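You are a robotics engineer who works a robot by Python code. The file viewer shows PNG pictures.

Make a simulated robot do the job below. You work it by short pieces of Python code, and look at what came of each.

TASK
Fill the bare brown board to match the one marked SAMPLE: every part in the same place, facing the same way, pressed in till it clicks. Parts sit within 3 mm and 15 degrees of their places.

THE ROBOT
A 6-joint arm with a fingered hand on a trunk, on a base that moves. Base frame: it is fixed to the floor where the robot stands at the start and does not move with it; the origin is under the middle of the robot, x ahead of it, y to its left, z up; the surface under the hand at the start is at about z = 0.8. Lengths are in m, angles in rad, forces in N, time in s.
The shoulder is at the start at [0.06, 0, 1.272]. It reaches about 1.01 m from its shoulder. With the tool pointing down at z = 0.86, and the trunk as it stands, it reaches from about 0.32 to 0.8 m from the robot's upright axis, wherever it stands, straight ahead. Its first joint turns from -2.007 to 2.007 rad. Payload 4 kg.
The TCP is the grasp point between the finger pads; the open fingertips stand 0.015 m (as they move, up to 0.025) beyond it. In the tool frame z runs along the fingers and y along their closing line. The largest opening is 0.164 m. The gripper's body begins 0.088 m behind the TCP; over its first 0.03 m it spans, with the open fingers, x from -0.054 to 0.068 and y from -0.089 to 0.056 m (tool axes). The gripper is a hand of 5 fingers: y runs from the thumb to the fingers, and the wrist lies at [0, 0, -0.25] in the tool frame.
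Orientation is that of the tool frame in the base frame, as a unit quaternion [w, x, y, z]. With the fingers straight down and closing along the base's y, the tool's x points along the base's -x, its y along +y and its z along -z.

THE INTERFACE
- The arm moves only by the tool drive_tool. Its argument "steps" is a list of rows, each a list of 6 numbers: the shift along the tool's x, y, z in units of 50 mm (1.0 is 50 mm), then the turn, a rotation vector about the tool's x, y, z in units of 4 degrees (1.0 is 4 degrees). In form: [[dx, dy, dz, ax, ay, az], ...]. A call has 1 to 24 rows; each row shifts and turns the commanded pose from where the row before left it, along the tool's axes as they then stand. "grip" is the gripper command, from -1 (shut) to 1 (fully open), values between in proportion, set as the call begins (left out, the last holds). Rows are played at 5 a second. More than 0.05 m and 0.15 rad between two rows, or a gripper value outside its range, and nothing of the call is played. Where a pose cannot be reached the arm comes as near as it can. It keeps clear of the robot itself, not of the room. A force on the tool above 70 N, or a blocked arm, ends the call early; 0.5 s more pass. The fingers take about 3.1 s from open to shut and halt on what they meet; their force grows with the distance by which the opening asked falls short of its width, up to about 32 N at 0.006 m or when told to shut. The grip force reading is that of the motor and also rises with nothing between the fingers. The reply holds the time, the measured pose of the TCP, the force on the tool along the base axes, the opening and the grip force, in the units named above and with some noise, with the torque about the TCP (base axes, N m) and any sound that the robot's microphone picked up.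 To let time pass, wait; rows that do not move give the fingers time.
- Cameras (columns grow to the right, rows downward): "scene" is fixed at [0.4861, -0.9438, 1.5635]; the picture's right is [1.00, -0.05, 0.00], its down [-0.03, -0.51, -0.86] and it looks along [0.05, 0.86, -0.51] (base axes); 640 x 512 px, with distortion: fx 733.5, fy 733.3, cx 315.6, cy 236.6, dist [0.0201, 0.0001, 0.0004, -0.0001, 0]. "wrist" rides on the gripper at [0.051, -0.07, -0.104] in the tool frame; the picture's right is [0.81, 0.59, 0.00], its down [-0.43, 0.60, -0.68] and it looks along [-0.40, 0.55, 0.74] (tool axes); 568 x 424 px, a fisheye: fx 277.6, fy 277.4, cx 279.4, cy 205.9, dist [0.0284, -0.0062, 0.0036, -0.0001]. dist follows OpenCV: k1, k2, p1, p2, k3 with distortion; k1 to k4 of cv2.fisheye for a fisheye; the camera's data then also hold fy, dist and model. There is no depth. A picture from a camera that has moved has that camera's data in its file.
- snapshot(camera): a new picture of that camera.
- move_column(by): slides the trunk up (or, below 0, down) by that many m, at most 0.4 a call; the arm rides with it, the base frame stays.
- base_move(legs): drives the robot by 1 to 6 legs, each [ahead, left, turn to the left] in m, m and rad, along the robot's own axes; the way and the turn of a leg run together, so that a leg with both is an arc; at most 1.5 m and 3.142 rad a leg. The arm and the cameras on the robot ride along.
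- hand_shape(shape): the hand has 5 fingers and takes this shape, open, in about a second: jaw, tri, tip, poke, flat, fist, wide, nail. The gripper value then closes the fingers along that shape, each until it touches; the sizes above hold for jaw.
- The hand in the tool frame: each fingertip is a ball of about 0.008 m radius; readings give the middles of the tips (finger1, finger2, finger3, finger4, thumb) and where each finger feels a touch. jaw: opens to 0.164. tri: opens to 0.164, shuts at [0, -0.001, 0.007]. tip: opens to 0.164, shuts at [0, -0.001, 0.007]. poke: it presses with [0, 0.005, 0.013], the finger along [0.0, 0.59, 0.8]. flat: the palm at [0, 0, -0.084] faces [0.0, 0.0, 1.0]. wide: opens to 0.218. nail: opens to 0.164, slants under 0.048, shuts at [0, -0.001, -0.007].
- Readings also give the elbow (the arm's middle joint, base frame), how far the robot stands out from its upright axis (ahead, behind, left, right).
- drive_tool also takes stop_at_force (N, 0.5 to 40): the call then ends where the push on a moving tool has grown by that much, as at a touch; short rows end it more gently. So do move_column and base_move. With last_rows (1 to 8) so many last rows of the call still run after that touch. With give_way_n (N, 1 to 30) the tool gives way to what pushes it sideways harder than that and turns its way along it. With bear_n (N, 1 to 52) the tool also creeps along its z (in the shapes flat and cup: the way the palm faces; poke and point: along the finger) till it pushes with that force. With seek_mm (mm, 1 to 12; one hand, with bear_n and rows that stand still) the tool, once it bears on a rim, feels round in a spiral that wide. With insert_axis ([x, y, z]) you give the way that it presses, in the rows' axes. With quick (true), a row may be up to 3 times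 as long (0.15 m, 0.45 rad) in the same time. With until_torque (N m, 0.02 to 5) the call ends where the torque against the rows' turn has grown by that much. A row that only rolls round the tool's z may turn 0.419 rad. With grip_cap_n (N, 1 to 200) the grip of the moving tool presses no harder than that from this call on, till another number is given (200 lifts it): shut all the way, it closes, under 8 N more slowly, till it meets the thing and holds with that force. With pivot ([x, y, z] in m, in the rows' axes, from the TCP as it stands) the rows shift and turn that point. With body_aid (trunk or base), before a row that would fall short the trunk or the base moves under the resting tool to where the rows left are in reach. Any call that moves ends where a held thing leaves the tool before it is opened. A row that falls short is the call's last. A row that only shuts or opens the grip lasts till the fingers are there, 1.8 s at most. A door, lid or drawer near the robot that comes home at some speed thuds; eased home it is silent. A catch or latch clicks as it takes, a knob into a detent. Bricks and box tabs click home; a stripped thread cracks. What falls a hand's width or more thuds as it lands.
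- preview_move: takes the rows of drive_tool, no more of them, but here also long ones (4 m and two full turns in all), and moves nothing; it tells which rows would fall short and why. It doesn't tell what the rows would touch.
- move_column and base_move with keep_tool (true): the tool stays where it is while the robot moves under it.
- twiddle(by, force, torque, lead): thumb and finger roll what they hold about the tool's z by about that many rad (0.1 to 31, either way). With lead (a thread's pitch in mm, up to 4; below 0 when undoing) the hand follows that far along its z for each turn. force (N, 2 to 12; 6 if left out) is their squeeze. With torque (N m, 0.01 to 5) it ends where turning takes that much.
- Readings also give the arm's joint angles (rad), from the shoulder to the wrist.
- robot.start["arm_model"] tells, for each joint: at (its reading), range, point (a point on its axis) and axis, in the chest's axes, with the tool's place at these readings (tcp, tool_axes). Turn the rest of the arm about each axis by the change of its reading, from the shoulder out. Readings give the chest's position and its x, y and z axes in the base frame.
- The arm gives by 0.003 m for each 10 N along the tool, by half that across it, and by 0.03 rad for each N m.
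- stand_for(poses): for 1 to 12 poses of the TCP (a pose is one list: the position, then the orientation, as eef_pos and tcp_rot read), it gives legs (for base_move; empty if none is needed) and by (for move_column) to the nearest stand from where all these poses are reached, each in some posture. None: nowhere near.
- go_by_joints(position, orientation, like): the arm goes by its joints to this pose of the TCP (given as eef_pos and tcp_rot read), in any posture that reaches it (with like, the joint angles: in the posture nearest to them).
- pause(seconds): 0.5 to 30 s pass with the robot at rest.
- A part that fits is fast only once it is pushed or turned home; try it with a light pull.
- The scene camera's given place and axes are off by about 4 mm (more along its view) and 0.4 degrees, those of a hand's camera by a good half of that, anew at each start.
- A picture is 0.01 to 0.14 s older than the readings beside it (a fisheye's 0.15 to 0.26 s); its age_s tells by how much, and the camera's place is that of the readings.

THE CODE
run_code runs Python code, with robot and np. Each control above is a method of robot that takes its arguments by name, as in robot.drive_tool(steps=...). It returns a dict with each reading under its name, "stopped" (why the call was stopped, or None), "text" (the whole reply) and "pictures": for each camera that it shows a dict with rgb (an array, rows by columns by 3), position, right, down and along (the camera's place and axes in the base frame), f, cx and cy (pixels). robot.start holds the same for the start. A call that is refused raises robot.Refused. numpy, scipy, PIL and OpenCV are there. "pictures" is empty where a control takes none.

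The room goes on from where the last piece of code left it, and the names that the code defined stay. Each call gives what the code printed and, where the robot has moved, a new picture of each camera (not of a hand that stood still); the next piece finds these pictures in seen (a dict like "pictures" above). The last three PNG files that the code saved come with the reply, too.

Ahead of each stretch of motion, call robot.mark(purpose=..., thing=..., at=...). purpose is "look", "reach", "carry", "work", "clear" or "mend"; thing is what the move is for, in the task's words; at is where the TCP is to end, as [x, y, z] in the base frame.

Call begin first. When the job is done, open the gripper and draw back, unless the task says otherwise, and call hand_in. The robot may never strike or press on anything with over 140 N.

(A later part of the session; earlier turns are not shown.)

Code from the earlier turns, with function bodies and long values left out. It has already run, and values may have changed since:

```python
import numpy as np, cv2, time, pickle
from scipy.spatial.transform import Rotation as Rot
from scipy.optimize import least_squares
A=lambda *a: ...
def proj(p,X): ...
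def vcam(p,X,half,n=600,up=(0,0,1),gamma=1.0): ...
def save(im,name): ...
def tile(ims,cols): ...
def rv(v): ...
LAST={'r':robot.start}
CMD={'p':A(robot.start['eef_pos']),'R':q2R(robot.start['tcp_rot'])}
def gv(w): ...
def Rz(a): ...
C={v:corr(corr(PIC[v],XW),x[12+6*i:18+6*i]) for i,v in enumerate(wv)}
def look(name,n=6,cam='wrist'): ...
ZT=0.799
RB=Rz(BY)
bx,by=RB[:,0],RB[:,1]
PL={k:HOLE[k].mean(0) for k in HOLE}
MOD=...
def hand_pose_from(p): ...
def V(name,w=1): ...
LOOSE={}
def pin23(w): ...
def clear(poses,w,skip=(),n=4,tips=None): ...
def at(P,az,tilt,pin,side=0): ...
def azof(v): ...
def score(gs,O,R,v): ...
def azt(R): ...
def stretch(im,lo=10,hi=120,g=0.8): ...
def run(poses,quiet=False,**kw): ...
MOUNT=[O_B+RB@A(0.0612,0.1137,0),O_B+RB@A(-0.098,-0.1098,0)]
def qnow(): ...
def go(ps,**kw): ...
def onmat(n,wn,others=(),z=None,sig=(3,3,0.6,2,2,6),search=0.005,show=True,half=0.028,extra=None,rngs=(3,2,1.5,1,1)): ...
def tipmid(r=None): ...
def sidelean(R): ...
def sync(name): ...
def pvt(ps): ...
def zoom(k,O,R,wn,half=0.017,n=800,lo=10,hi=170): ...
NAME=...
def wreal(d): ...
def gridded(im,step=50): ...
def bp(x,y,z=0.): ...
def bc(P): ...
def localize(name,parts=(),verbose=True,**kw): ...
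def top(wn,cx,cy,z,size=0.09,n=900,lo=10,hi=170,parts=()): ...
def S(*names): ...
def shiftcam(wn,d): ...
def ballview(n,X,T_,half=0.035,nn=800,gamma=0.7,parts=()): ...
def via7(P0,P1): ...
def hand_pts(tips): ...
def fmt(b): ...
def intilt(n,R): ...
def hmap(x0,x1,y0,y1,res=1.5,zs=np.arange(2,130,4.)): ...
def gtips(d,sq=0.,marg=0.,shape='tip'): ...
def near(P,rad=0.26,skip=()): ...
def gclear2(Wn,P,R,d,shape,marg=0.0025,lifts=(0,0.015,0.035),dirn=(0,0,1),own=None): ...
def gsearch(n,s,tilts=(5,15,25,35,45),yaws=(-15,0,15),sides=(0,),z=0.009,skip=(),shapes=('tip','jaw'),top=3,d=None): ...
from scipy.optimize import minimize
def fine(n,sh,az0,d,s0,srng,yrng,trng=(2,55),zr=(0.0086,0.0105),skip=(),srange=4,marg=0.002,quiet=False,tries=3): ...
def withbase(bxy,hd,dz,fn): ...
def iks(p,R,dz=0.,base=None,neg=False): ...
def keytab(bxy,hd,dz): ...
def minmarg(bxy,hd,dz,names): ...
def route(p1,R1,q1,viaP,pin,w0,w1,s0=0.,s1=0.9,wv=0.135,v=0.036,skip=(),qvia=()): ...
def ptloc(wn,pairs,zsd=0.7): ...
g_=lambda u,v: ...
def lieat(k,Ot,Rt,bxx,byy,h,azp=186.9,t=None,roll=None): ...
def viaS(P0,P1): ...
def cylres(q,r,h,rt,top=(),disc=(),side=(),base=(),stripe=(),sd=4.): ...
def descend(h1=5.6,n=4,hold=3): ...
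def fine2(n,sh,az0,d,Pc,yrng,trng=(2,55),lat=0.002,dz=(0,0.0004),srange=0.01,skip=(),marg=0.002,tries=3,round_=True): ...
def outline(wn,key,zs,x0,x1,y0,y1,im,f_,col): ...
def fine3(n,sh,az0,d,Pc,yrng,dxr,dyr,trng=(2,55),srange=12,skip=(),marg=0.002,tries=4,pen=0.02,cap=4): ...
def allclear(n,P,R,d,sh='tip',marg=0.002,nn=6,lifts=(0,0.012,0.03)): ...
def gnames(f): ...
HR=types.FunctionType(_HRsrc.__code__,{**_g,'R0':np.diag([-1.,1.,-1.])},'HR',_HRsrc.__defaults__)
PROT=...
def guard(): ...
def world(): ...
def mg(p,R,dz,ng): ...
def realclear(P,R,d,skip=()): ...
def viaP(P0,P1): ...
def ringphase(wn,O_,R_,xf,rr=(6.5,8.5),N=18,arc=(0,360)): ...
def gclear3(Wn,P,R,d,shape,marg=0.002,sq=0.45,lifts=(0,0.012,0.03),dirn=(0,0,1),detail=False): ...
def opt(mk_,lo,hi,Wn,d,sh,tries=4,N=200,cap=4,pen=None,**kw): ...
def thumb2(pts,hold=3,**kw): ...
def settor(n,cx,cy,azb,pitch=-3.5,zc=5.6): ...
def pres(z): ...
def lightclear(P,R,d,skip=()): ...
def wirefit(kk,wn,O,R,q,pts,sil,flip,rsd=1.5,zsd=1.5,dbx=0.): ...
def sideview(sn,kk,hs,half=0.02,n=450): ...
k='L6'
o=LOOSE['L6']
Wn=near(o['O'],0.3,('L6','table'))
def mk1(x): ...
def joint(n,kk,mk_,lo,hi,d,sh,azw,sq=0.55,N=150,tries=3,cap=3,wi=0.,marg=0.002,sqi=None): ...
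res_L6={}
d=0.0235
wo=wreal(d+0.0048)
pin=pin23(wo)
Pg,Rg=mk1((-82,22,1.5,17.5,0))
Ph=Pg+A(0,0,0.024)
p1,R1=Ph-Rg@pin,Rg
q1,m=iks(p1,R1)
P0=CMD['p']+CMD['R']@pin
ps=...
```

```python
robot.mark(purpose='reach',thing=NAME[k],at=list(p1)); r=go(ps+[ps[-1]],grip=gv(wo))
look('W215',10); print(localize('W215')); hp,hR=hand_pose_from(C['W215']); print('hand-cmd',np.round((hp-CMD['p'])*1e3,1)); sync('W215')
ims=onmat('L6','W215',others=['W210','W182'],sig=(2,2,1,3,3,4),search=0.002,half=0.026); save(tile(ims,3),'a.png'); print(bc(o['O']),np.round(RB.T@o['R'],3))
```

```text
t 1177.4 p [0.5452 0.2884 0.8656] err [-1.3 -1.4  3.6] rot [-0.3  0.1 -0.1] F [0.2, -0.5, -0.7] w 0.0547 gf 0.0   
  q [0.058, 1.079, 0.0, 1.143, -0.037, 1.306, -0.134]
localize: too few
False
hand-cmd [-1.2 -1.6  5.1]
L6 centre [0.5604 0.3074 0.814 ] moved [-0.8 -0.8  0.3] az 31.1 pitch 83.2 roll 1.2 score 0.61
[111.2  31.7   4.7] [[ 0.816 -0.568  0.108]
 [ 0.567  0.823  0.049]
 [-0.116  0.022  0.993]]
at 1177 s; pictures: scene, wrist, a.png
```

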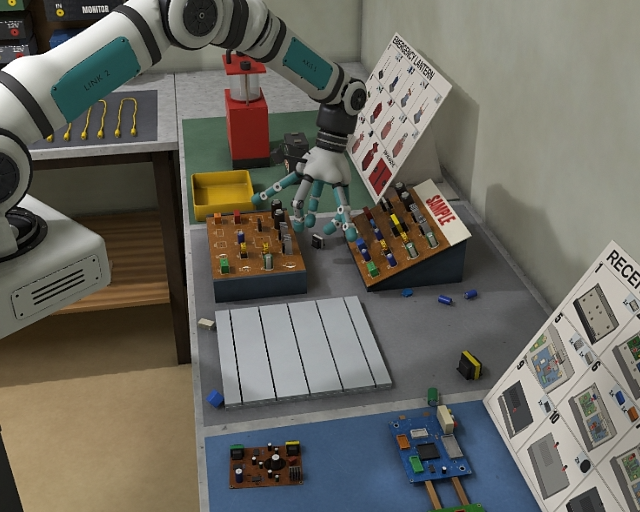

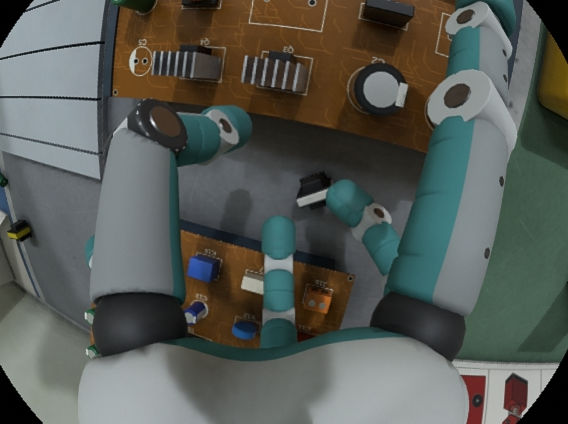

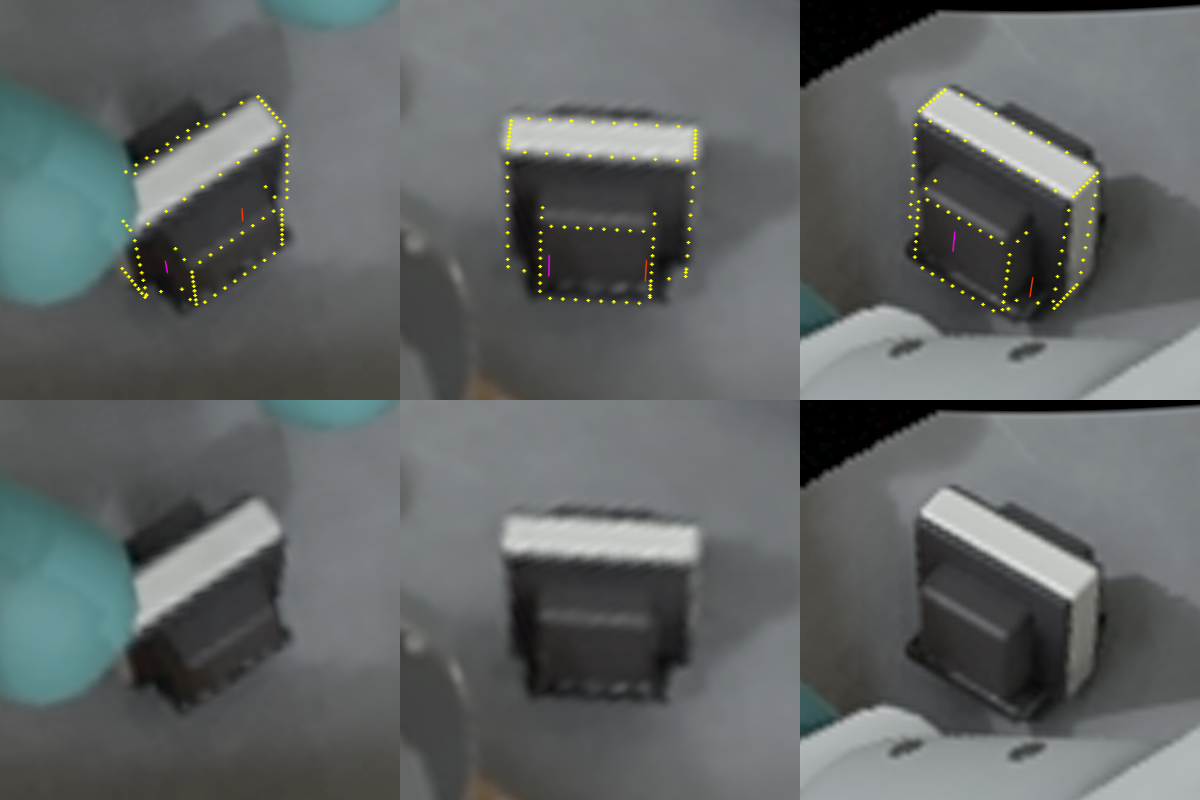

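```python
guard(); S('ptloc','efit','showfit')
az_=azof(o['R'][:,0]); o['R']=Rz(az_); o['O']=bp(113.2,32.6,4.2)
QS={}; ims=[]
for wn in ('W215','W210','W184'):
    QS[wn]=vcam(C[wn],o['O']+A(0,0,0.01),0.02,660); QS[wn]['rgb']=stretch(QS[wn]['rgb'],8,110,0.7); ims.append(gridded(QS[wn]['rgb']))
save(tile(ims,3),'a.png')
im=top('W215',30,-40,45.5,size=0.18,n=900,lo=10,hi=200); s_=0.18/900*1e3
for kk in ('C5','T8'):
    for sg in (-1,1):
        X=bc(PL[kk]+by*sg*MOD[kk]['pitch']/2e3); cv2.drawMarker(im,(int(450-(X[1]+40)/s_),int(450-(X[0]-30)/s_)),(0,255,255),cv2.MARKER_CROSS,14,1)
for X in MOUNT:
    X=bc(X) if np.abs(X).max()<2 else X; cv2.drawMarker(im,(int(450-(X[1]+40)/s_),int(450-(X[0]-30)/s_)),(0,255,255),cv2.MARKER_CROSS,14,1)
save(im,'b.png')
```

```text
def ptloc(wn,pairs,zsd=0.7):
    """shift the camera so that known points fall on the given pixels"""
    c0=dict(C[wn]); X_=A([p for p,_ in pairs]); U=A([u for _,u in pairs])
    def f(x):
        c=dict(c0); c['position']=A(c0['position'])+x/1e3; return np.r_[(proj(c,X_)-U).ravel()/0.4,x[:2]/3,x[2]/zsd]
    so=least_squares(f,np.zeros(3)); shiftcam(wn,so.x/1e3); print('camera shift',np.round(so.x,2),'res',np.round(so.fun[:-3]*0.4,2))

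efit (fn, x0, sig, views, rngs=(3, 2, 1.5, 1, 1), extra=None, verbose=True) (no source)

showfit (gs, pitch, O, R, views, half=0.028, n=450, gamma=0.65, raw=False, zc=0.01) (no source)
at 1177 s; pictures: a.png, b.png
```

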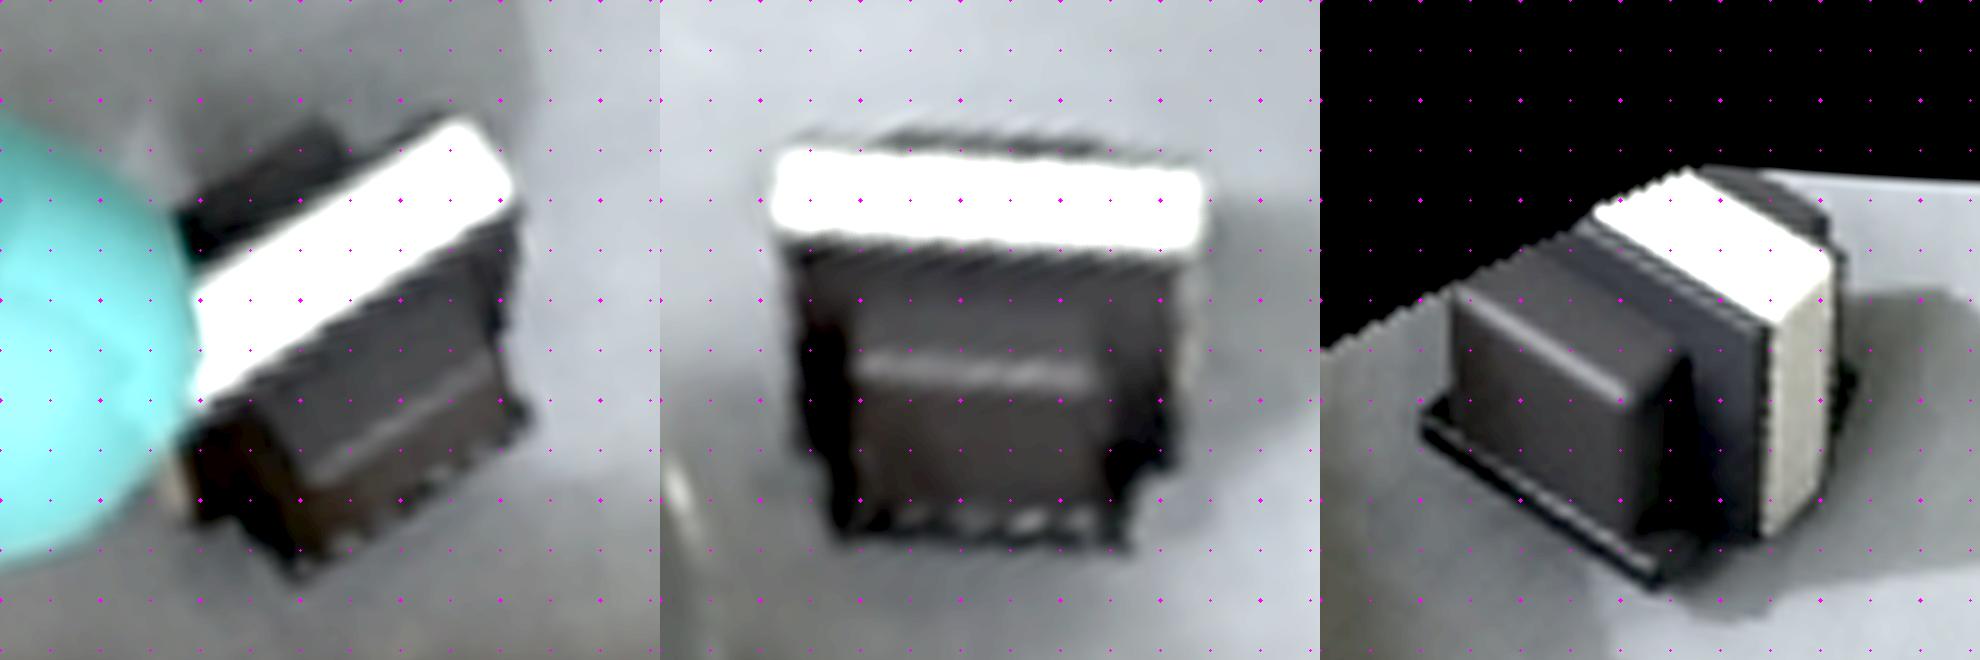

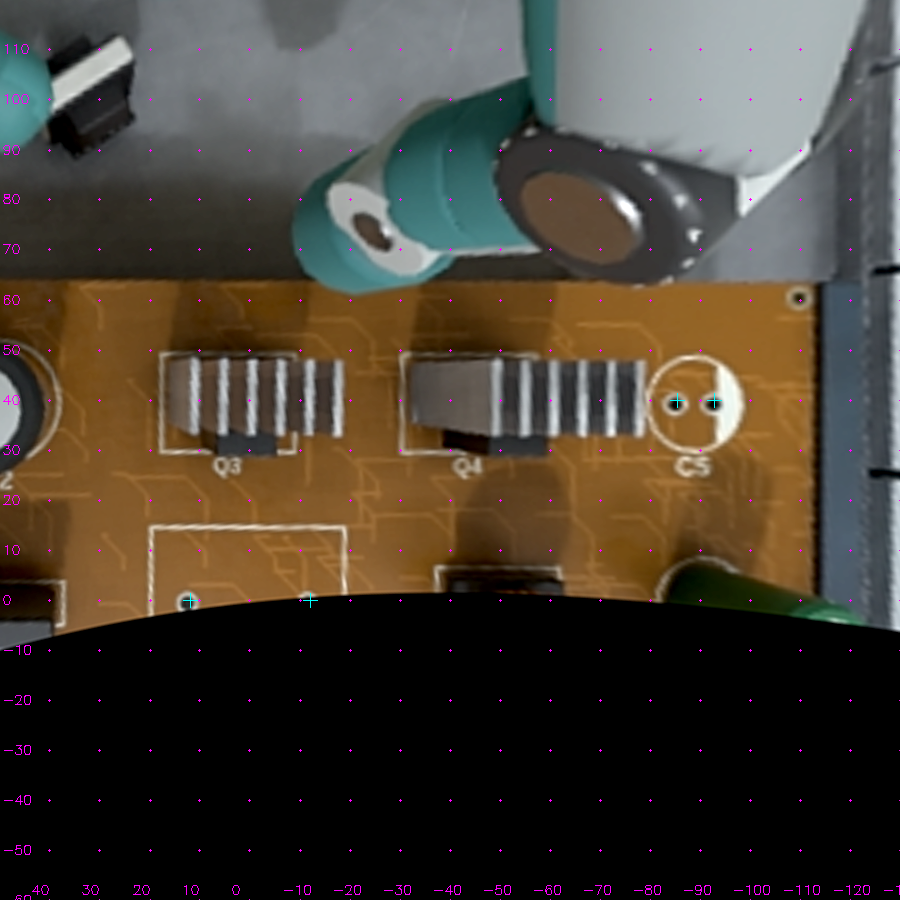

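```python
obsL={'W215':[((1,-1,'t'),(462,116)),((-1,-1,'t'),(516,191)),((-1,-1,'f'),(534,416)),((-1,1,'f'),(298,581)),((-1,-1,'b'),(492,364)),((-1,1,'b'),(306,480))],
'W210':[((1,1,'t'),(120,149)),((-1,1,'t'),(112,228)),((1,-1,'t'),(544,172)),((-1,-1,'t'),(540,251)),((-1,1,'f'),(177,545)),((-1,-1,'f'),(471,552)),((-1,1,'b'),(190,365)),((-1,-1,'b'),(440,378))],
'W184':[((1,-1,'t'),(513,261)),((-1,-1,'t'),(455,320)),((-1,-1,'tb'),(445,540)),((1,-1,'tb'),(508,475)),((-1,1,'t'),(273,213)),((1,1,'t'),(368,169)),((-1,1,'f'),(98,428)),((-1,-1,'f'),(338,590)),((-1,1,'b'),(133,289)),((-1,-1,'b'),(312,401))]}
def Lpt(key,dm):
    sx,sy,w_=key; return {'t':A(sx*dm[0],sy*dm[1],dm[2]),'tb':A(sx*dm[0],sy*dm[1],dm[3]),'f':A(sx*dm[4],sy*dm[5],0),'b':A(sx*dm[6],sy*dm[7],dm[8])}[w_]/1e3
dm0=A(2.8,11.8,20.8,0.5,9,9,8.1,7.2,14)
def fL(z):
    R_=rv(np.radians(z[3:6]))@o['R']; O_=o['O']+z[:3]/1e3; out=[]
    for i,wn in enumerate(obsL):
        sh_=z[15+3*(i-1):18+3*(i-1)]/1e3 if i else 0
        out+=list((proj(QS[wn],A([O_+R_@Lpt(a,z[6:15])+sh_ for a,_ in obsL[wn]]))-A([u for _,u in obsL[wn]])).ravel()/4)
    return np.r_[out,z[15:18]/0.5,z[18:21]/1.2,(z[6:15]-dm0)/3,z[2]/2]
so=least_squares(fL,np.r_[np.zeros(6),dm0,np.zeros(6)]); print(np.round(so.x,2),np.round(np.abs(so.fun[:48]).max(),1),np.round(np.sqrt(np.diag(np.linalg.inv(so.jac.T@so.jac)))[:15],2))
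dmL=so.x[6:15]; o['R']=rv(np.radians(so.x[3:6]))@o['R']; o['O']=o['O']+so.x[:3]/1e3; print(bc(o['O']),np.round(RB.T@o['R'],3))
```

```text
[  2.17  -1.43  -0.37 -13.16   4.24  -9.87   3.48  11.19  16.24   1.2   11.91   9.52  12.47   7.2   13.06  -0.58   0.04   1.72   1.1    5.97  -6.32] 16.0 [0.43 0.26 0.84 0.86 0.89 0.45 0.11 0.1  0.31 0.49 0.34 0.12 0.24 0.11 0.31]
[115.2  30.9   3.8] [[ 0.896 -0.429  0.118]
 [ 0.4    0.893  0.207]
 [-0.194 -0.138  0.971]]
at 1177 s; pictures: none, as the robot has not moved
```

```python
print(np.round(so.fun[:48].reshape(-1,2)*4).tolist())
print({wn:bc(C[wn]['position']).round().tolist() for wn in obsL}, azof(o['R'][:,0])-6.9)
o['R']=Rz(az_); o['O']=bp(113.2,32.6,4.2)
for wn in obsL: print(wn,np.round(proj(QS[wn],A([o['O']+o['R']@Lpt(a,dm0) for a,_ in obsL[wn]]))).tolist())
```

```text
[[-23.0, -10.0], [-25.0, 0.0], [38.0, 15.0], [4.0, -4.0], [17.0, -1.0], [-14.0, -0.0], [55.0, 13.0], [33.0, -1.0], [-10.0, 10.0], [-29.0, -2.0], [-10.0, -17.0], [3.0, -0.0], [-13.0, -1.0], [-24.0, 2.0], [34.0, 33.0], [11.0, 15.0], [2.0, -10.0], [17.0, 12.0], [-49.0, -37.0], [-64.0, -27.0], [37.0, 11.0], [-9.0, -5.0], [21.0, 4.0], [-4.0, 0.0]]
{'W215': [45.0, 34.0, 194.0], 'W210': [-29.0, -77.0, 222.0], 'W184': [78.0, -81.0, 149.0]} 24.069090354561283
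W215 [[464.0, 116.0], [522.0, 187.0], [528.0, 414.0], [298.0, 576.0], [509.0, 341.0], [312.0, 478.0]]
W210 [[133.0, 167.0], [126.0, 237.0], [531.0, 181.0], [529.0, 252.0], [175.0, 543.0], [470.0, 554.0], [200.0, 384.0], [445.0, 394.0]]
W184 [[523.0, 271.0], [465.0, 329.0], [453.0, 550.0], [507.0, 493.0], [143.0, 144.0], [204.0, 92.0], [128.0, 453.0], [354.0, 596.0], [149.0, 309.0], [341.0, 425.0]]
at 1177 s; pictures: none, as the robot has not moved
```

```python
obsL['W184']=[x_ for x_ in obsL['W184'] if x_[0] not in ((-1,1,'t'),(1,1,'t'))]
so=least_squares(fL,np.r_[np.zeros(6),dm0,np.zeros(6)]); print(np.round(so.x,2),np.round(so.fun[:44].reshape(-1,2)*4).tolist(),np.round(np.sqrt(np.diag(np.linalg.inv(so.jac.T@so.jac)))[:15],2))
dmL=so.x[6:15]; o['R']=rv(np.radians(so.x[3:6]))@o['R']; o['O']=o['O']+so.x[:3]/1e3; print(bc(o['O']),np.round(RB.T@o['R'],3))
```

```text
[ 0.14  0.45  0.43 -1.22 -0.7  -1.74  3.   12.5  19.83  0.45 10.    9.28  8.76  6.94 14.17  0.53 -0.26  0.48 -0.54  0.35  0.7 ] [[-1.0, -3.0], [5.0, -0.0], [-0.0, 7.0], [-7.0, 5.0], [6.0, -12.0], [-2.0, 1.0], [2.0, 6.0], [-1.0, 1.0], [-2.0, 0.0], [-3.0, -4.0], [-7.0, -9.0], [4.0, -1.0], [10.0, 5.0], [-4.0, 3.0], [4.0, -1.0], [-3.0, -0.0], [2.0, -3.0], [-0.0, 3.0], [7.0, 9.0], [-6.0, -4.0], [-2.0, -1.0], [-1.0, -1.0]] [0.42 0.3  0.85 1.   0.78 0.52 0.1  0.11 0.36 0.67 0.38 0.11 0.24 0.1  0.38]
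[113.4  33.    4.6] [[ 0.838 -0.545 -0.009]
 [ 0.545  0.838  0.023]
 [-0.005 -0.024  1.   ]]
at 1177 s; pictures: none, as the robot has not moved
```

```python
guard(); o.pop('g',None)
MOD['L6']['g']=[('b',-3.2,3.2,-12.4,12.4,0.3,19.9),('b',-8.7,8.7,-6.9,6.9,1.2,14.2),('b',-9.9,9.9,-9.2,9.2,0,1.2)]
ims=onmat('L6','W215',sig=(0.7,0.7,0.5,1,1,2),search=0,half=0.022); print(bc(o['O']),np.round(RB.T@o['R'],3))
azy=azof(o['R'][:,1]); d=0.0248
for ym in (6,9):
    x,P,R=joint('L6','L6',mk1,(-90-ym,10,-8,14,-0.3),(-90+ym,27,8,17,0.3),d,'tip',7,sq=0.35,wi=2,sqi=0.7,marg=0.0017)
```

```text
L6 centre [0.5607 0.3083 0.8135] moved [-0.6 -0.3 -0. ] az 75.7 pitch 89.2 roll -0.5 score 0.52
[112.7  32.9   4.6] [[ 0.831 -0.557  0.005]
 [ 0.557  0.83   0.014]
 [-0.012 -0.008  1.   ]]
tip [-84.   22.8   0.3  16.6  -0.2] pick [(-4.8, 'bC1', 'f1.1s'), (-4.8, 'board', 'th.0'), (4.7, 'bQ3', 'th.1'), (5.8, 'sJ16', 'f3.2s')]
    ins [13. 22.] side 1 [(-4.9, 'bC2', 'f3.1s'), (1.9, 'bD7', 'f3.0'), (7.0, 'board', 'f3.n')]
tip [-81.   23.8  -0.4  17.   -0.1] pick [(-2.1, 'bC1', 'f1.1s'), (-2.1, 'board', 'th.0'), (3.4, 'sJ16', 'f3.2s'), (5.0, 'bC2', 'f1.1s')]
    ins [16. 23.] side 0 [(-3.8, 'bC2', 'f3.1s'), (2.8, 'bD7', 'f3.0'), (5.8, 'bC1', 'f3.1s')]
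at 1177 s; pictures: a.png
```

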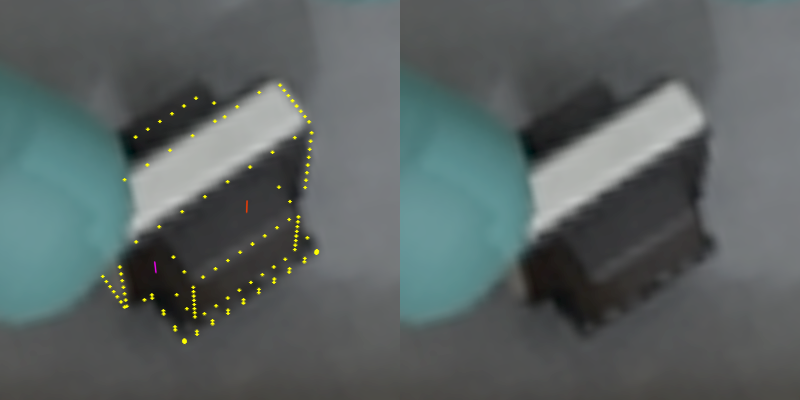

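```python
guard(); wo=0.0578; pin=pin23(wo)
Pg,Rg=mk1((-81,23,0,17.8,0.0)); pinN=tipmid()+A(0,pin23(wo)[1]-pin23(LAST['r']['width'])[1],0)
Ra=CMD['R']; Pa=CMD['p']+Ra@pinN; ps=[]
for u,v,e in ((0.5,0.15,1.2),(0.9,0.38,2),(1,0.62,1.8),(1,0.83,1),(1,0.95,0.3),(1,1,0)):
    R_=Ra@rv(Rot.from_matrix(Ra.T@Rg).as_rotvec()*u); ps.append((Pa+(Pg-Pa)*A(u,u,v)+o['R'][:,0]*e/1e3-R_@pinN,R_))
print(clear(ps,wo,skip=['table'],n=5),pvt(ps))
robot.mark(purpose='reach',thing=NAME[k],at=list(ps[-1][0])); r=run(ps+[ps[-1]]*2,grip=gv(wo))
look('W216',8); localize('W216'); hp,hR=hand_pose_from(C['W216']); print('hand-cmd',np.round((hp-CMD['p'])*1e3,1))
ims=onmat('L6','W216',sig=(2,2,0.6,1,1,2),search=0.002,half=0.022); print('tips in part',np.round((hp+A(r['fingertips'])[[1,2]]@hR.T-o['O'])@o['R']*1e3,1).tolist())
save(tile(ims+[cv2.resize(ballview('W216',Pg,hp+A(r['fingertips'])[[1,2]]@hR.T,half=0.03),(400,400))],3),'a.png')
```

```text
[(-4.3, 'board', 'th.0', 5), (1.0, 'L6', 'f2.0', 4), (4.2, 'bC1', 'f1.1', 5), (5.0, 'bC2', 'f1.1', 5), (5.6, 'bQ3', 'th.1', 5)] every row is in reach
t 1179.5 p [0.546  0.2896 0.8434] err [1.9 0.7 4.7] rot [-0.5  0.4  0.3] F [1.56, 1.2, 12.12] w 0.0579 gf 0.1   {5: [0.8, -39.6, 16.2]}
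localize: too few
hand-cmd [1.  0.9 4.3]
L6 centre [0.5604 0.3077 0.8136] moved [-0.3 -0.6  0.1] az -8.3 pitch 88.6 roll 1.0 score 0.47
tips in part [[-3.1, 20.7, 21.2], [5.1, -21.6, 22.0]]
at 1179 s; pictures: scene, wrist, a.png
```

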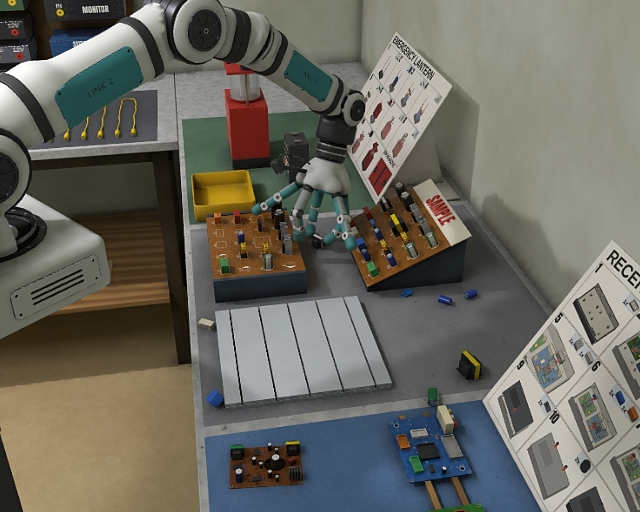

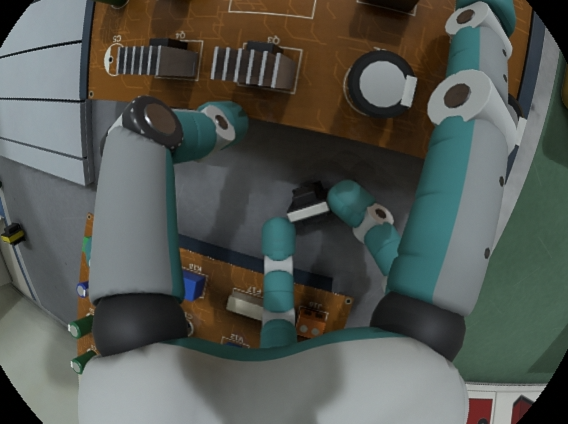

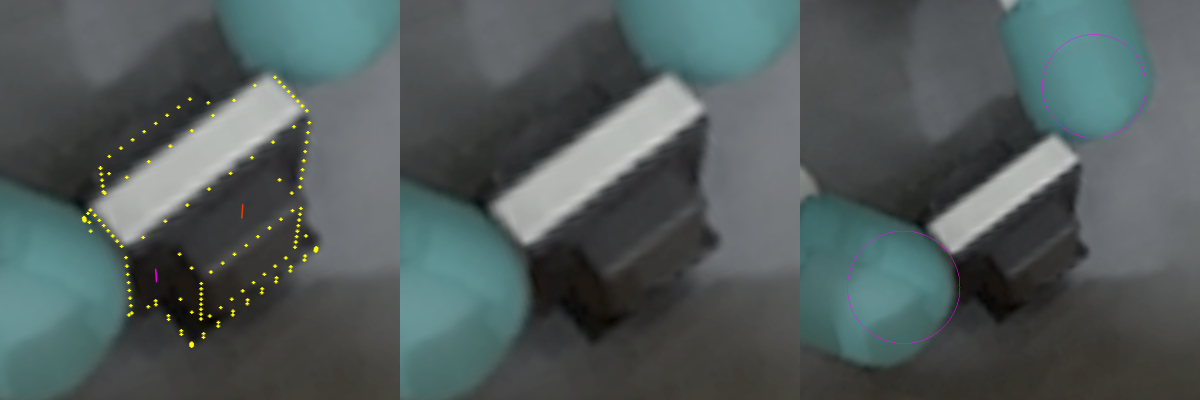

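```python
guard(); hp,hR=hand_pose_from(C['W216']); T_=A(LAST['r']['fingertips']); print('thumb',bc(hp+hR@T_[4]),'touch',bc(hp+hR@A(LAST['r']['touch'][4])),'f1',bc(hp+hR@T_[0]))
pin=pin23(0.058); Ra=CMD['R']; Pa=CMD['p']+Ra@pin; Rn=HR(azy-83,28.5,0); Pn=Pa+A(0,0,0.0003)-o['R'][:,0]*0.0003
ps=[]
for u,h_ in ((0.5,1.5),(0.9,1),(1,0)):
    R_=Ra@rv(Rot.from_matrix(Ra.T@Rn).as_rotvec()*u); ps.append((Pa+(Pn-Pa)*u+A(0,0,h_/1e3)-R_@pin,R_))
print(clear(ps[-1:],0.058,skip=['table'],n=5),pvt(ps),np.round(iks(*ps[-1])[0],2))
```

```text
thumb [67.4 -8.6 52.2] touch [ 63.3 -12.1  45. ] f1 [-3.1 79.9 68.8]
[(-0.9, 'bC1', 'f1.1', 0), (0.2, 'board', 'th.n', 0), (0.7, 'L6', 'f3.0', 0), (4.6, 'sJ16', 'f3.2', 0), (5.7, 'sF17', 'f3.2', 0)] every row is in reach [ 0.05  1.25  0.    0.92 -0.05  1.47 -0.08]
at 1179 s; pictures: scene, wrist
```

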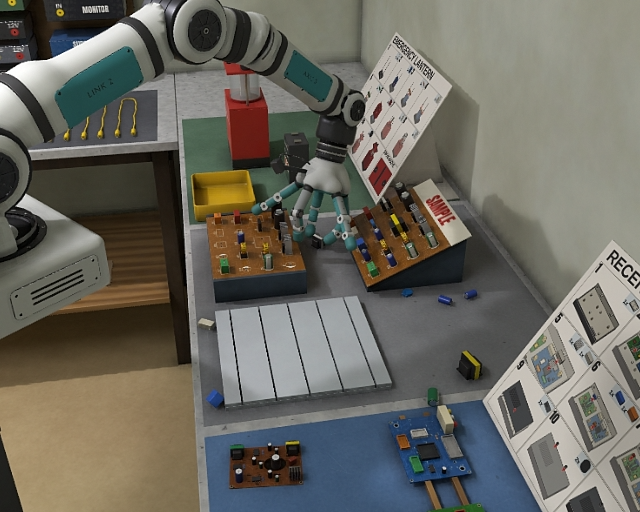

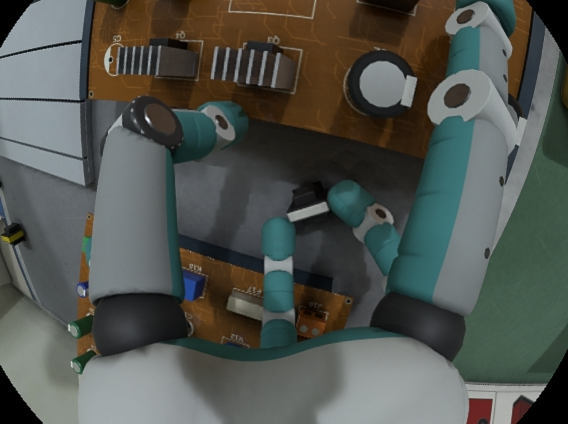

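```python
w2=0.0542; pinB=pin23(w2); Rn=HR(azy-82.5,25,0); Pt=o['O']+o['R'][:,2]*0.0175-o['R'][:,0]*0.0002
Pup=Pt+A(0,0,0.0048)+o['R'][:,0]*0.0008
robot.mark(purpose='mend',thing=NAME[k],at=list(Pt-Rn@pinB))
r=run([(CMD['p']+A(0,0,0.005),CMD['R'])],quiet=True)
ps=[(Pup-Rn@pinB,Rn),(Pup-Rn@pinB,Rn),(0.5*(Pup+Pt)-Rn@pinB,Rn),(Pt+A(0,0,0.0005)-Rn@pinB,Rn),(Pt-Rn@pinB,Rn)]
print(clear(ps[-1:],w2,skip=['table'],n=4),np.round(iks(*ps[-1])[0],2))
r=run(ps+[ps[-1]]*2,grip=gv(w2))
look('W217',8); hp,hR=hand_pose_from(C['W217']); print('hand-cmd',np.round((hp-CMD['p'])*1e3,1))
ims=onmat('L6','W217',sig=(2,2,0.8,1,1,2),search=0.002,half=0.022); print('tips in part',np.round((hp+A(r['fingertips'])[[1,2]]@hR.T-o['O'])@o['R']*1e3,1).tolist())
save(tile(ims+[cv2.resize(ballview('W217',Pg,hp+A(r['fingertips'])[[1,2]]@hR.T,half=0.03),(400,400))],3),'a.png')
```

```text
[(-1.7, 'board', 'th.0', 0), (-0.0, 'L6', 'f3.0', 0), (0.4, 'bC1', 'f1.1', 0), (6.7, 'sJ16', 'f3.2', 0)] [ 0.05  1.19  0.    1.02 -0.05  1.36 -0.09]
t 1181.4 p [0.5463 0.29   0.8433] err [ 1.  -0.5  3.8] rot [-0.4  0.3  0.1] F [1.16, 1.35, 9.71] w 0.0546 gf 0.1   {5: [4.3, -36.5, 14.3]}
hand-cmd [0.5 1.1 2.1]
L6 centre [0.5628 0.3099 0.8132] moved [ 2.4  2.3 -0.4] az 28.6 pitch 88.7 roll 0.3 score 0.40
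tips in part [[-5.9, 21.1, 20.5], [2.0, -19.9, 20.5]]
at 1181 s; pictures: scene, wrist, a.png
```

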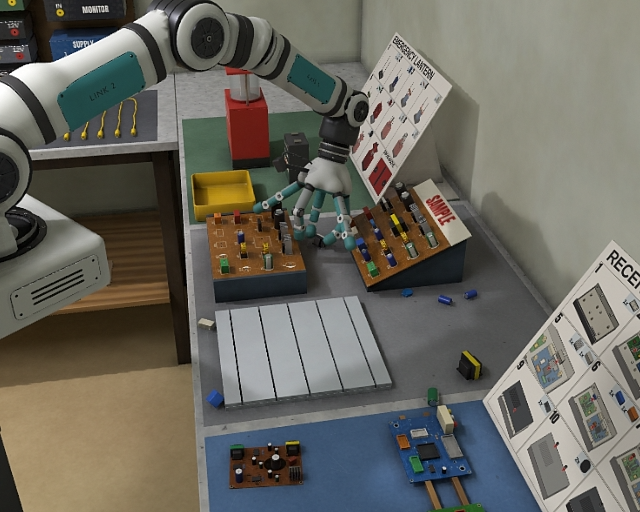

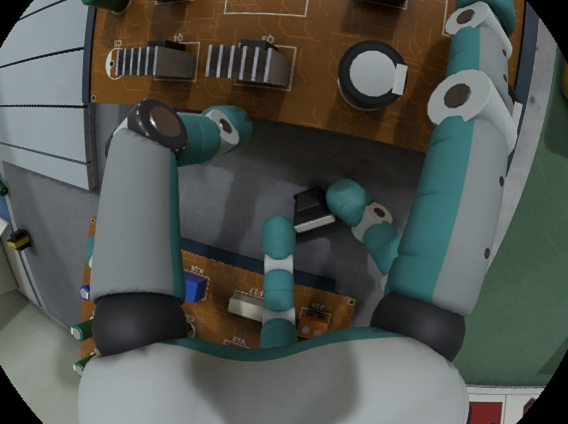

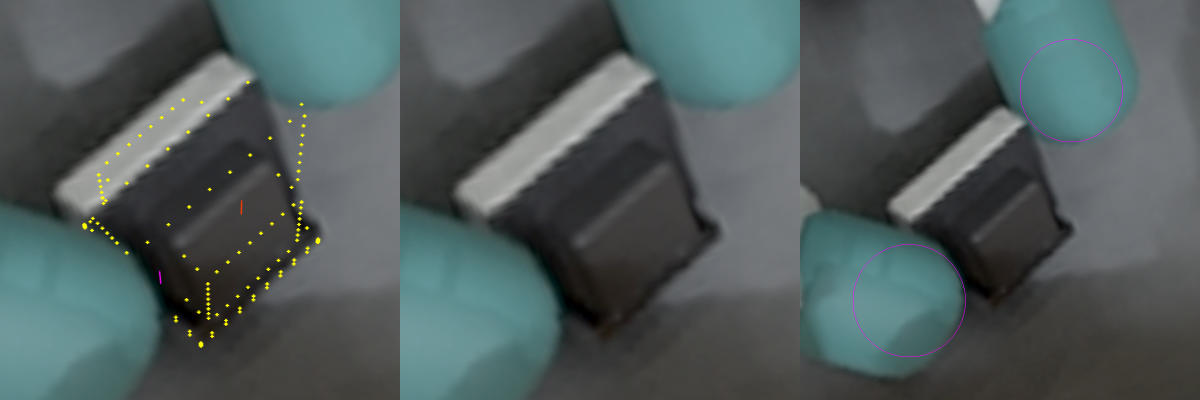

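```python
guard(); robot.mark(purpose='mend',thing=NAME[k],at=list(CMD['p']+A(0,0,0.006)))
r=run([(CMD['p']+A(0,0,0.004),CMD['R']),(CMD['p']+A(0,0,0.007),CMD['R'])]+[(CMD['p']+A(0,0,0.007),CMD['R'])]*2)
look('W218',10); hp,hR=hand_pose_from(C['W218']); print('hand-cmd',np.round((hp-CMD['p'])*1e3,1))
R_up=Rz(33.8+6.9); O_up=bp(112.7,32.9,4.4); best=None
for lean in (15,22,28):
    Rl=rv(R_up[:,1]*np.radians(lean))@R_up; o['R']=Rl; o['O']=bp(112.7,32.9,0.3)+Rl[:,2]*0.004
    ims=onmat('L6','W218',sig=(2,2,0.8,4,4,4),search=0.002,half=0.024); sc=score(MOD['L6']['g'],o['O'],o['R'],V('W218'))
    if best is None or sc>best[0]: best=(sc,o['O'].copy(),o['R'].copy(),ims)
o['O'],o['R']=best[1:3]; print(bc(o['O']),np.round(RB.T@o['R'],3))
q,im=zoom(k,o['O'],o['R'],'W218',half=0.022,n=800,lo=8,hi=130); save(tile([gridded(q['rgb']),im],2),'a.png')
im=top('W218',30,-40,45.5,size=0.18,n=900,lo=10,hi=200); s_=0.18/900*1e3
for sg in (-1,1):
    X=bc(PL['C5']+by*sg*MOD['C5']['pitch']/2e3); cv2.drawMarker(im,(int(450-(X[1]+40)/s_),int(450-(X[0]-30)/s_)),(0,255,255),cv2.MARKER_CROSS,14,1)
save(im,'b.png')
```

```text
t 1182.3 p [0.5449 0.2888 0.8452] err [-0.4 -1.7 -1.3] rot [-0.3 -0.1  0.2] F [0.28, 0.1, -0.14] w 0.0539 gf 0.1   
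hand-cmd [ 0.7 -0.1 -1.5]
L6 centre [0.5655 0.3111 0.8125] moved [ 2.1  0.6 -0.3] az 48.4 pitch 79.7 roll -1.2 score 0.40
L6 centre [0.5665 0.312  0.812 ] moved [ 1.9  0.5 -0.2] az 36.6 pitch 63.6 roll 1.8 score 0.58
L6 centre [0.5667 0.312  0.8115] moved [ 1.1 -0.4 -0.1] az 36.5 pitch 63.0 roll 1.8 score 0.58
[115.2  33.8   3.7] [[ 0.739 -0.547  0.394]
 [ 0.5    0.837  0.224]
 [-0.452  0.032  0.891]]
at 1182 s; pictures: scene, wrist, a.png, b.png
```

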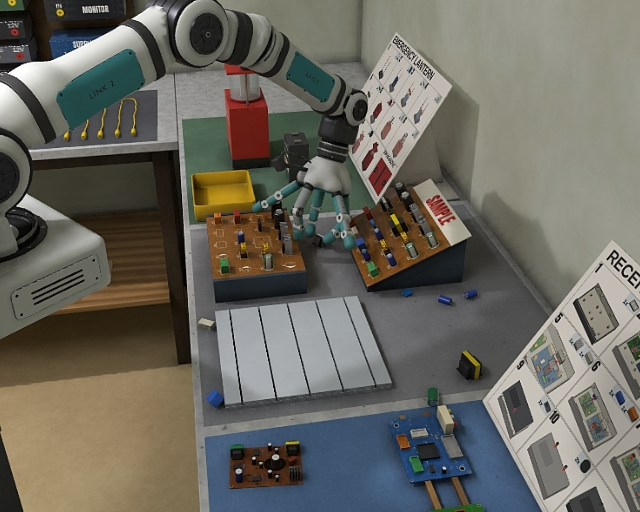

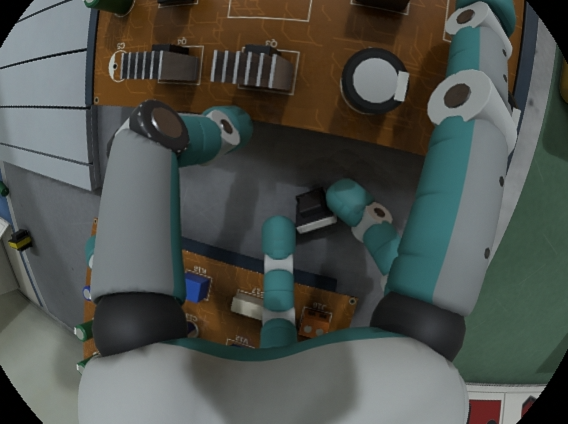

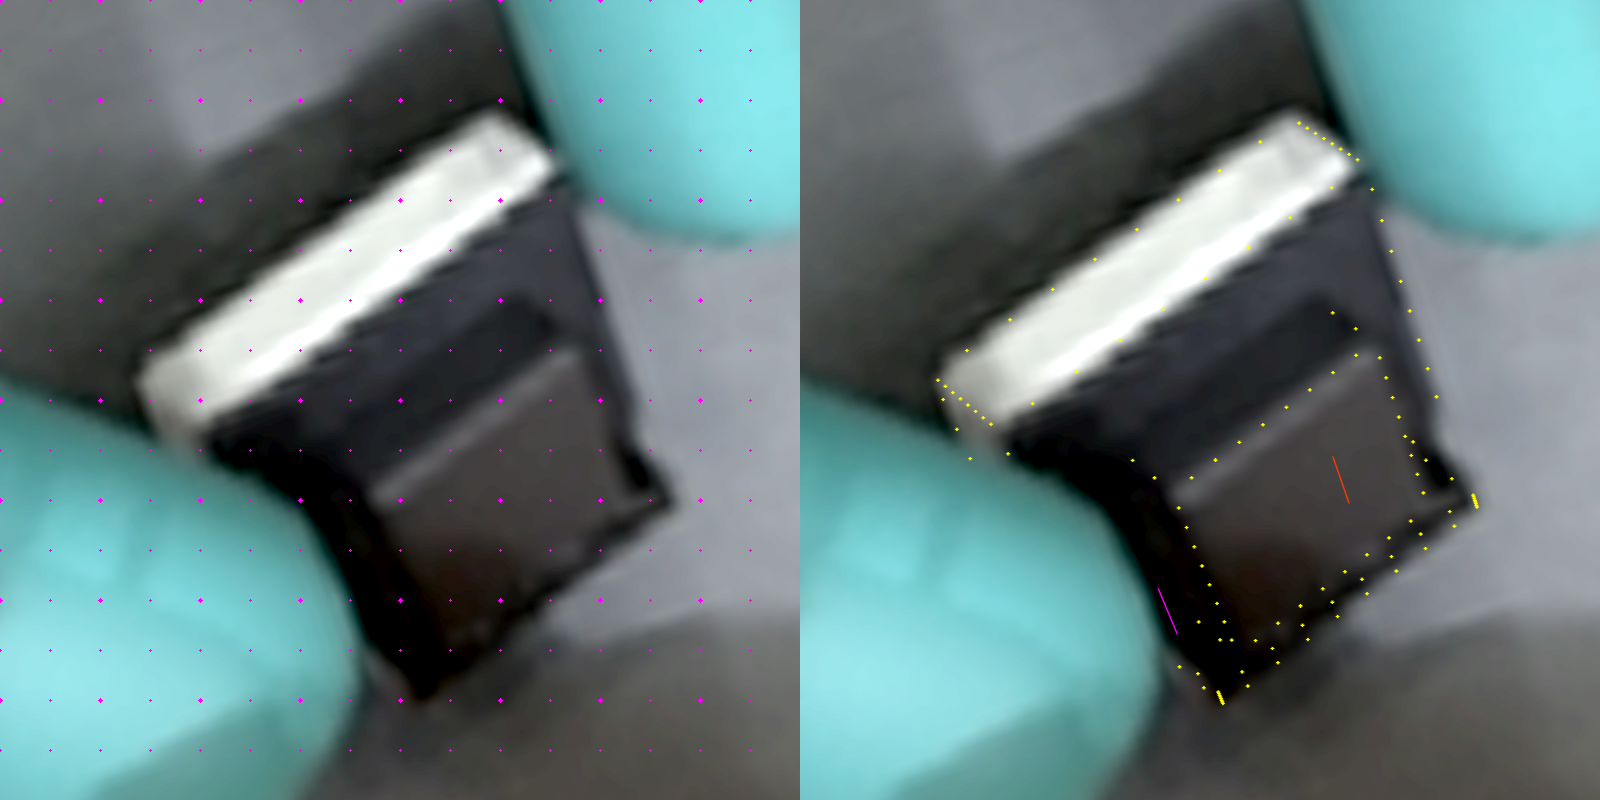

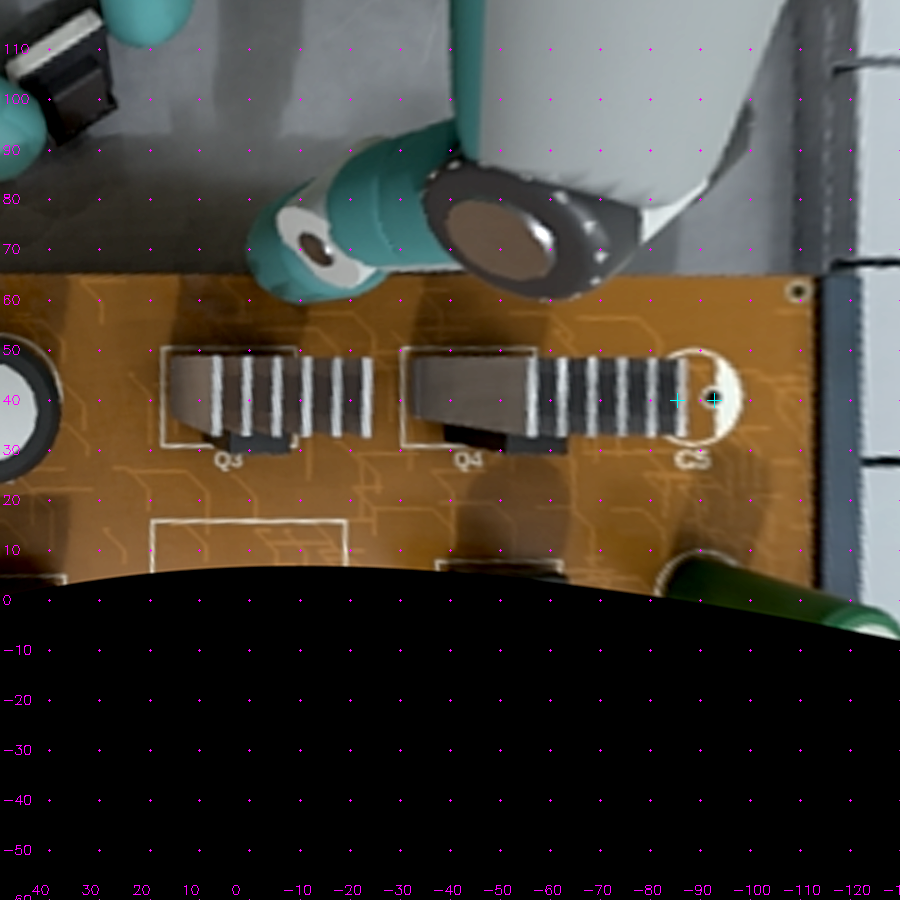

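```python
guard(); shiftcam('W218',-bx*0.0007); o['O']=o['O']-bx*0.0007; sync('W218'); azy=azof(o['R'][:,1]); Wn=near(o['O'],0.3,('L6','table'))
for t in (20,23,26,29):
    for yw in (0,3,6):
        for sd in (0,):
            P,R=mk1((-90+yw,t,sd,16.5,0)); print(t,yw,sd,gclear3(Wn,P,R,d,'tip',marg=0.0025,sq=0.35,detail=True)[:4],round(iks(P-R@pin23(0.056),R)[0][5],2))
```

```text
20 0 0 [(-17.5, 'bC1', 'f1.1s'), (-5.1, 'board', 'th.0'), (1.5, 'sF17', 'f3.1s'), (4.2, 'bQ3', 'th.1')] 1.24
20 3 0 [(-17.0, 'bC1', 'f1.1s'), (-3.3, 'board', 'th.0'), (2.5, 'sF17', 'f3.1s'), (3.3, 'sJ16', 'f3.2s')] 1.24
20 6 0 [(-11.9, 'bC1', 'f1.1s'), (-2.9, 'board', 'f1.0s'), (1.2, 'sJ16', 'f3.2s'), (3.6, 'sF17', 'f3.1')] 1.24
23 0 0 [(-16.3, 'bC1', 'f1.1s'), (-2.4, 'board', 'th.0'), (0.2, 'sF17', 'f3.1s'), (3.5, 'sJ16', 'f3.2s')] 1.33
23 3 0 [(-15.6, 'bC1', 'f1.1s'), (-0.9, 'board', 'th.0'), (0.9, 'sJ16', 'f3.2s'), (1.2, 'sF17', 'f3.1')] 1.33
23 6 0 [(-14.6, 'bC1', 'f1.1s'), (-1.5, 'sJ16', 'f3.2s'), (-0.3, 'board', 'f1.0s'), (2.6, 'sF17', 'f3.1')] 1.33
26 0 0 [(-16.3, 'bC1', 'f1.1s'), (-1.1, 'sF17', 'f3.1'), (-0.9, 'board', 'th.0'), (1.5, 'sJ16', 'f3.2s')] 1.43
26 3 0 [(-16.9, 'bC1', 'f1.1s'), (-1.3, 'sJ16', 'f3.2s'), (0.1, 'sF17', 'f3.1'), (0.8, 'board', 'th.0')] 1.43
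26 6 0 [(-13.9, 'bC1', 'f1.1s'), (-4.0, 'sJ16', 'f3.2s'), (1.9, 'sF17', 'f3.1'), (2.3, 'board', 'f1.0s')] 1.43
29 0 0 [(-15.2, 'bC1', 'f1.1s'), (-2.3, 'sF17', 'f3.1'), (-0.1, 'sJ16', 'f3.2s'), (1.7, 'board', 'th.0')] 1.53
29 3 0 [(-18.3, 'bC1', 'f1.1s'), (-3.1, 'sJ16', 'f3.2s'), (-0.6, 'sF17', 'f3.1'), (3.0, 'sample', 'f3.1s')] 1.53
29 6 0 [(-15.9, 'bC1', 'f1.1s'), (-6.1, 'sJ16', 'f3.2s'), (1.6, 'sF17', 'f3.1'), (2.8, 'sample', 'f3.1s')] 1.53
at 1182 s; pictures: none, as the robot has not moved
```

```python
for sh,y0,yr,tr in (('jaw',-90,6,(5,36)),('jaw',90,6,(0,30)),('tip',-90,16,(5,36)),('tip',90,10,(0,30))):
    x,P,R=opt(mk1,(y0-yr,tr[0],-10,12,-0.5),(y0+yr,tr[1],10,17.5,0.5),Wn,d,sh,marg=0.0022,sq=0.35,N=200,tries=3,cap=6); print('    q',np.round(iks(P-R@pin23(0.056),R)[0],2))
```

```text
jaw [-89.9  28.6  -1.   17.5   0.1] [121.5  37.8  19.2] [(-0.9, 'board', 'f1.0'), (-0.9, 'sF17', 'f3.1'), (-0.9, 'sJ16', 'f3.2s'), (4.2, 'sample', 'f3.1s'), (5.1, 'stand', 'f3.1s')]
    q [ 0.06  1.3   0.    0.82 -0.01  1.52  0.02]
jaw [92.9 13.6  7.2 17.5 -0.1] [121.4  37.7  19.3] [(-1.3, 'board', 'f3.2s'), (-1.3, 'sample', 'f1.0'), (-1.3, 'stand', 'f1.0'), (-1.2, 'sF17', 'f1.1'), (3.7, 'sJ16', 'f1.0')]
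    q [ 0.01  0.91  0.    1.56 -0.3   0.45 -2.85]
tip [-78.6  16.9   7.5  14.5   0.2] [120.4  37.2  16.5] [(-0.4, 'bC1', 'f1.1s'), (-0.4, 'bC2', 'f1.1s'), (-0.4, 'sF17', 'f3.1'), (-0.0, 'sJ16', 'f3.2s'), (1.6, 'board', 'th.0')]
    q [ 0.1   1.12  0.    1.15  0.07  1.18 -0.23]
tip [89.5 14.9  5.4 17.3 -0.4] [121.1  37.5  19.3] [(-0.8, 'board', 'f3.2s'), (-0.7, 'sample', 'f1.0s'), (-0.7, 'stand', 'f1.0s'), (0.0, 'sC13', 'f1.0s'), (2.5, 'sJ16', 'th.0s')]
    q [ 0.02  0.9   0.    1.58 -0.28  0.42 -2.82]
at 1182 s; pictures: none, as the robot has not moved
```

```python
_gclear3=gclear3
def gclear3(Wn,P,R,d,shape,marg=0.002,sq=0.45,lifts=(0,0.012,0.03),dirn=(0,0,1),detail=False):
    T=gtips(d,0,marg,shape); Pp,r_,nm=hand_pts(T); X0=P-R@T[[1,2]].mean(0)+Pp@R.T
    T2=gtips(d,sq,0,shape); P2,r2,_=hand_pts(T2); X2=P-R@T2[[1,2]].mean(0)+P2@R.T
    idle=A([n_[:2] not in('f2','f3') for n_ in nm]); link=A([n_[-1] in '12' for n_ in nm])
    X=np.concatenate([X0+A(dirn)*h for h in lifts]+[X2]); rr=np.r_[np.tile(r_+0.0012*link,len(lifts)),r2+0.0012*link-0.003*idle]; out=[]
    for kk,f in Wn.items():
        e=f(X)-rr; i=e.argmin(); out.append((round(float(e[i])*1e3,1),kk,nm[i%len(nm)]+('s' if i>=len(nm)*len(lifts) else '')))
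    out.append((round(float(min((X0[idle,2]-r_[idle]).min(),(X2[idle,2]-r2[idle]).min())-ZT)*1e3,1),'mat','idle'))
    return sorted(out)[:5] if detail else min(out)
PROT['gclear3']=gclear3
for sh,yl,yh,tr in (('tip',-90,-72,(5,30)),('tip',-110,-96,(5,30)),('tip',74,106,(0,30)),('jaw',-108,-72,(5,30))):
    x,P,R=opt(mk1,(yl,tr[0],-10,10,-1),(yh,tr[1],10,17.5,1),Wn,d,sh,marg=0.0024,sq=0.3,N=250,tries=3,cap=6); print('    q',np.round(iks(P-R@pin23(0.056),R)[0],2),'pinch line in part',np.round(np.degrees(np.arcsin(o['R'].T@R[:,0])),0))
```

```text
Traceback (most recent call last):
  File "code486", line 13, in <module>
    x,P,R=opt(mk1,(yl,tr[0],-10,10,-1),(yh,tr[1],10,17.5,1),Wn,d,sh,marg=0.0024,sq=0.3,N=250,tries=3,cap=6); print('    q',np.round(iks(P-R@pin23(0.056),R)[0],2),'pinch line in part',np.round(np.degrees(np.arcsin(o['R'].T@R[:,0])),0))
          ~~~^^^^^^^^^^^^^^^^^^^^^^^^^^^^^^^^^^^^^^^^^^^^^^^^^^^^^^^^^^^^^^^^^^^^^^^^^^^^^^^^^^^^^^^^^^^^^^
  File "code431", line 17, in opt
    U=np.random.RandomState(0).rand(N,n_); cs=[cost(u) for u in U]; best=None
                                               ~~~~^^^
  File "code431", line 16, in <lambda>
    cost=lambda u:-min(gclear3(Wn,*mk_(X_(u)),d,sh,**kw)[0],cap)+(pen(X_(u)) if pen else 0)
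                       ~~~~~~~^^^^^^^^^^^^^^^^^^^^^^^^^^
  File "code486", line 9, in gclear3
    out.append((round(float(min((X0[idle,2]-r_[idle]).min(),(X2[idle,2]-r2[idle]).min())-ZT)*1e3,1),'mat','idle'))
                                 ~~^^^^^^^^
IndexError: arrays used as indices must be of integer (or boolean) type
at 1182 s; pictures: none, as the robot has not moved
```

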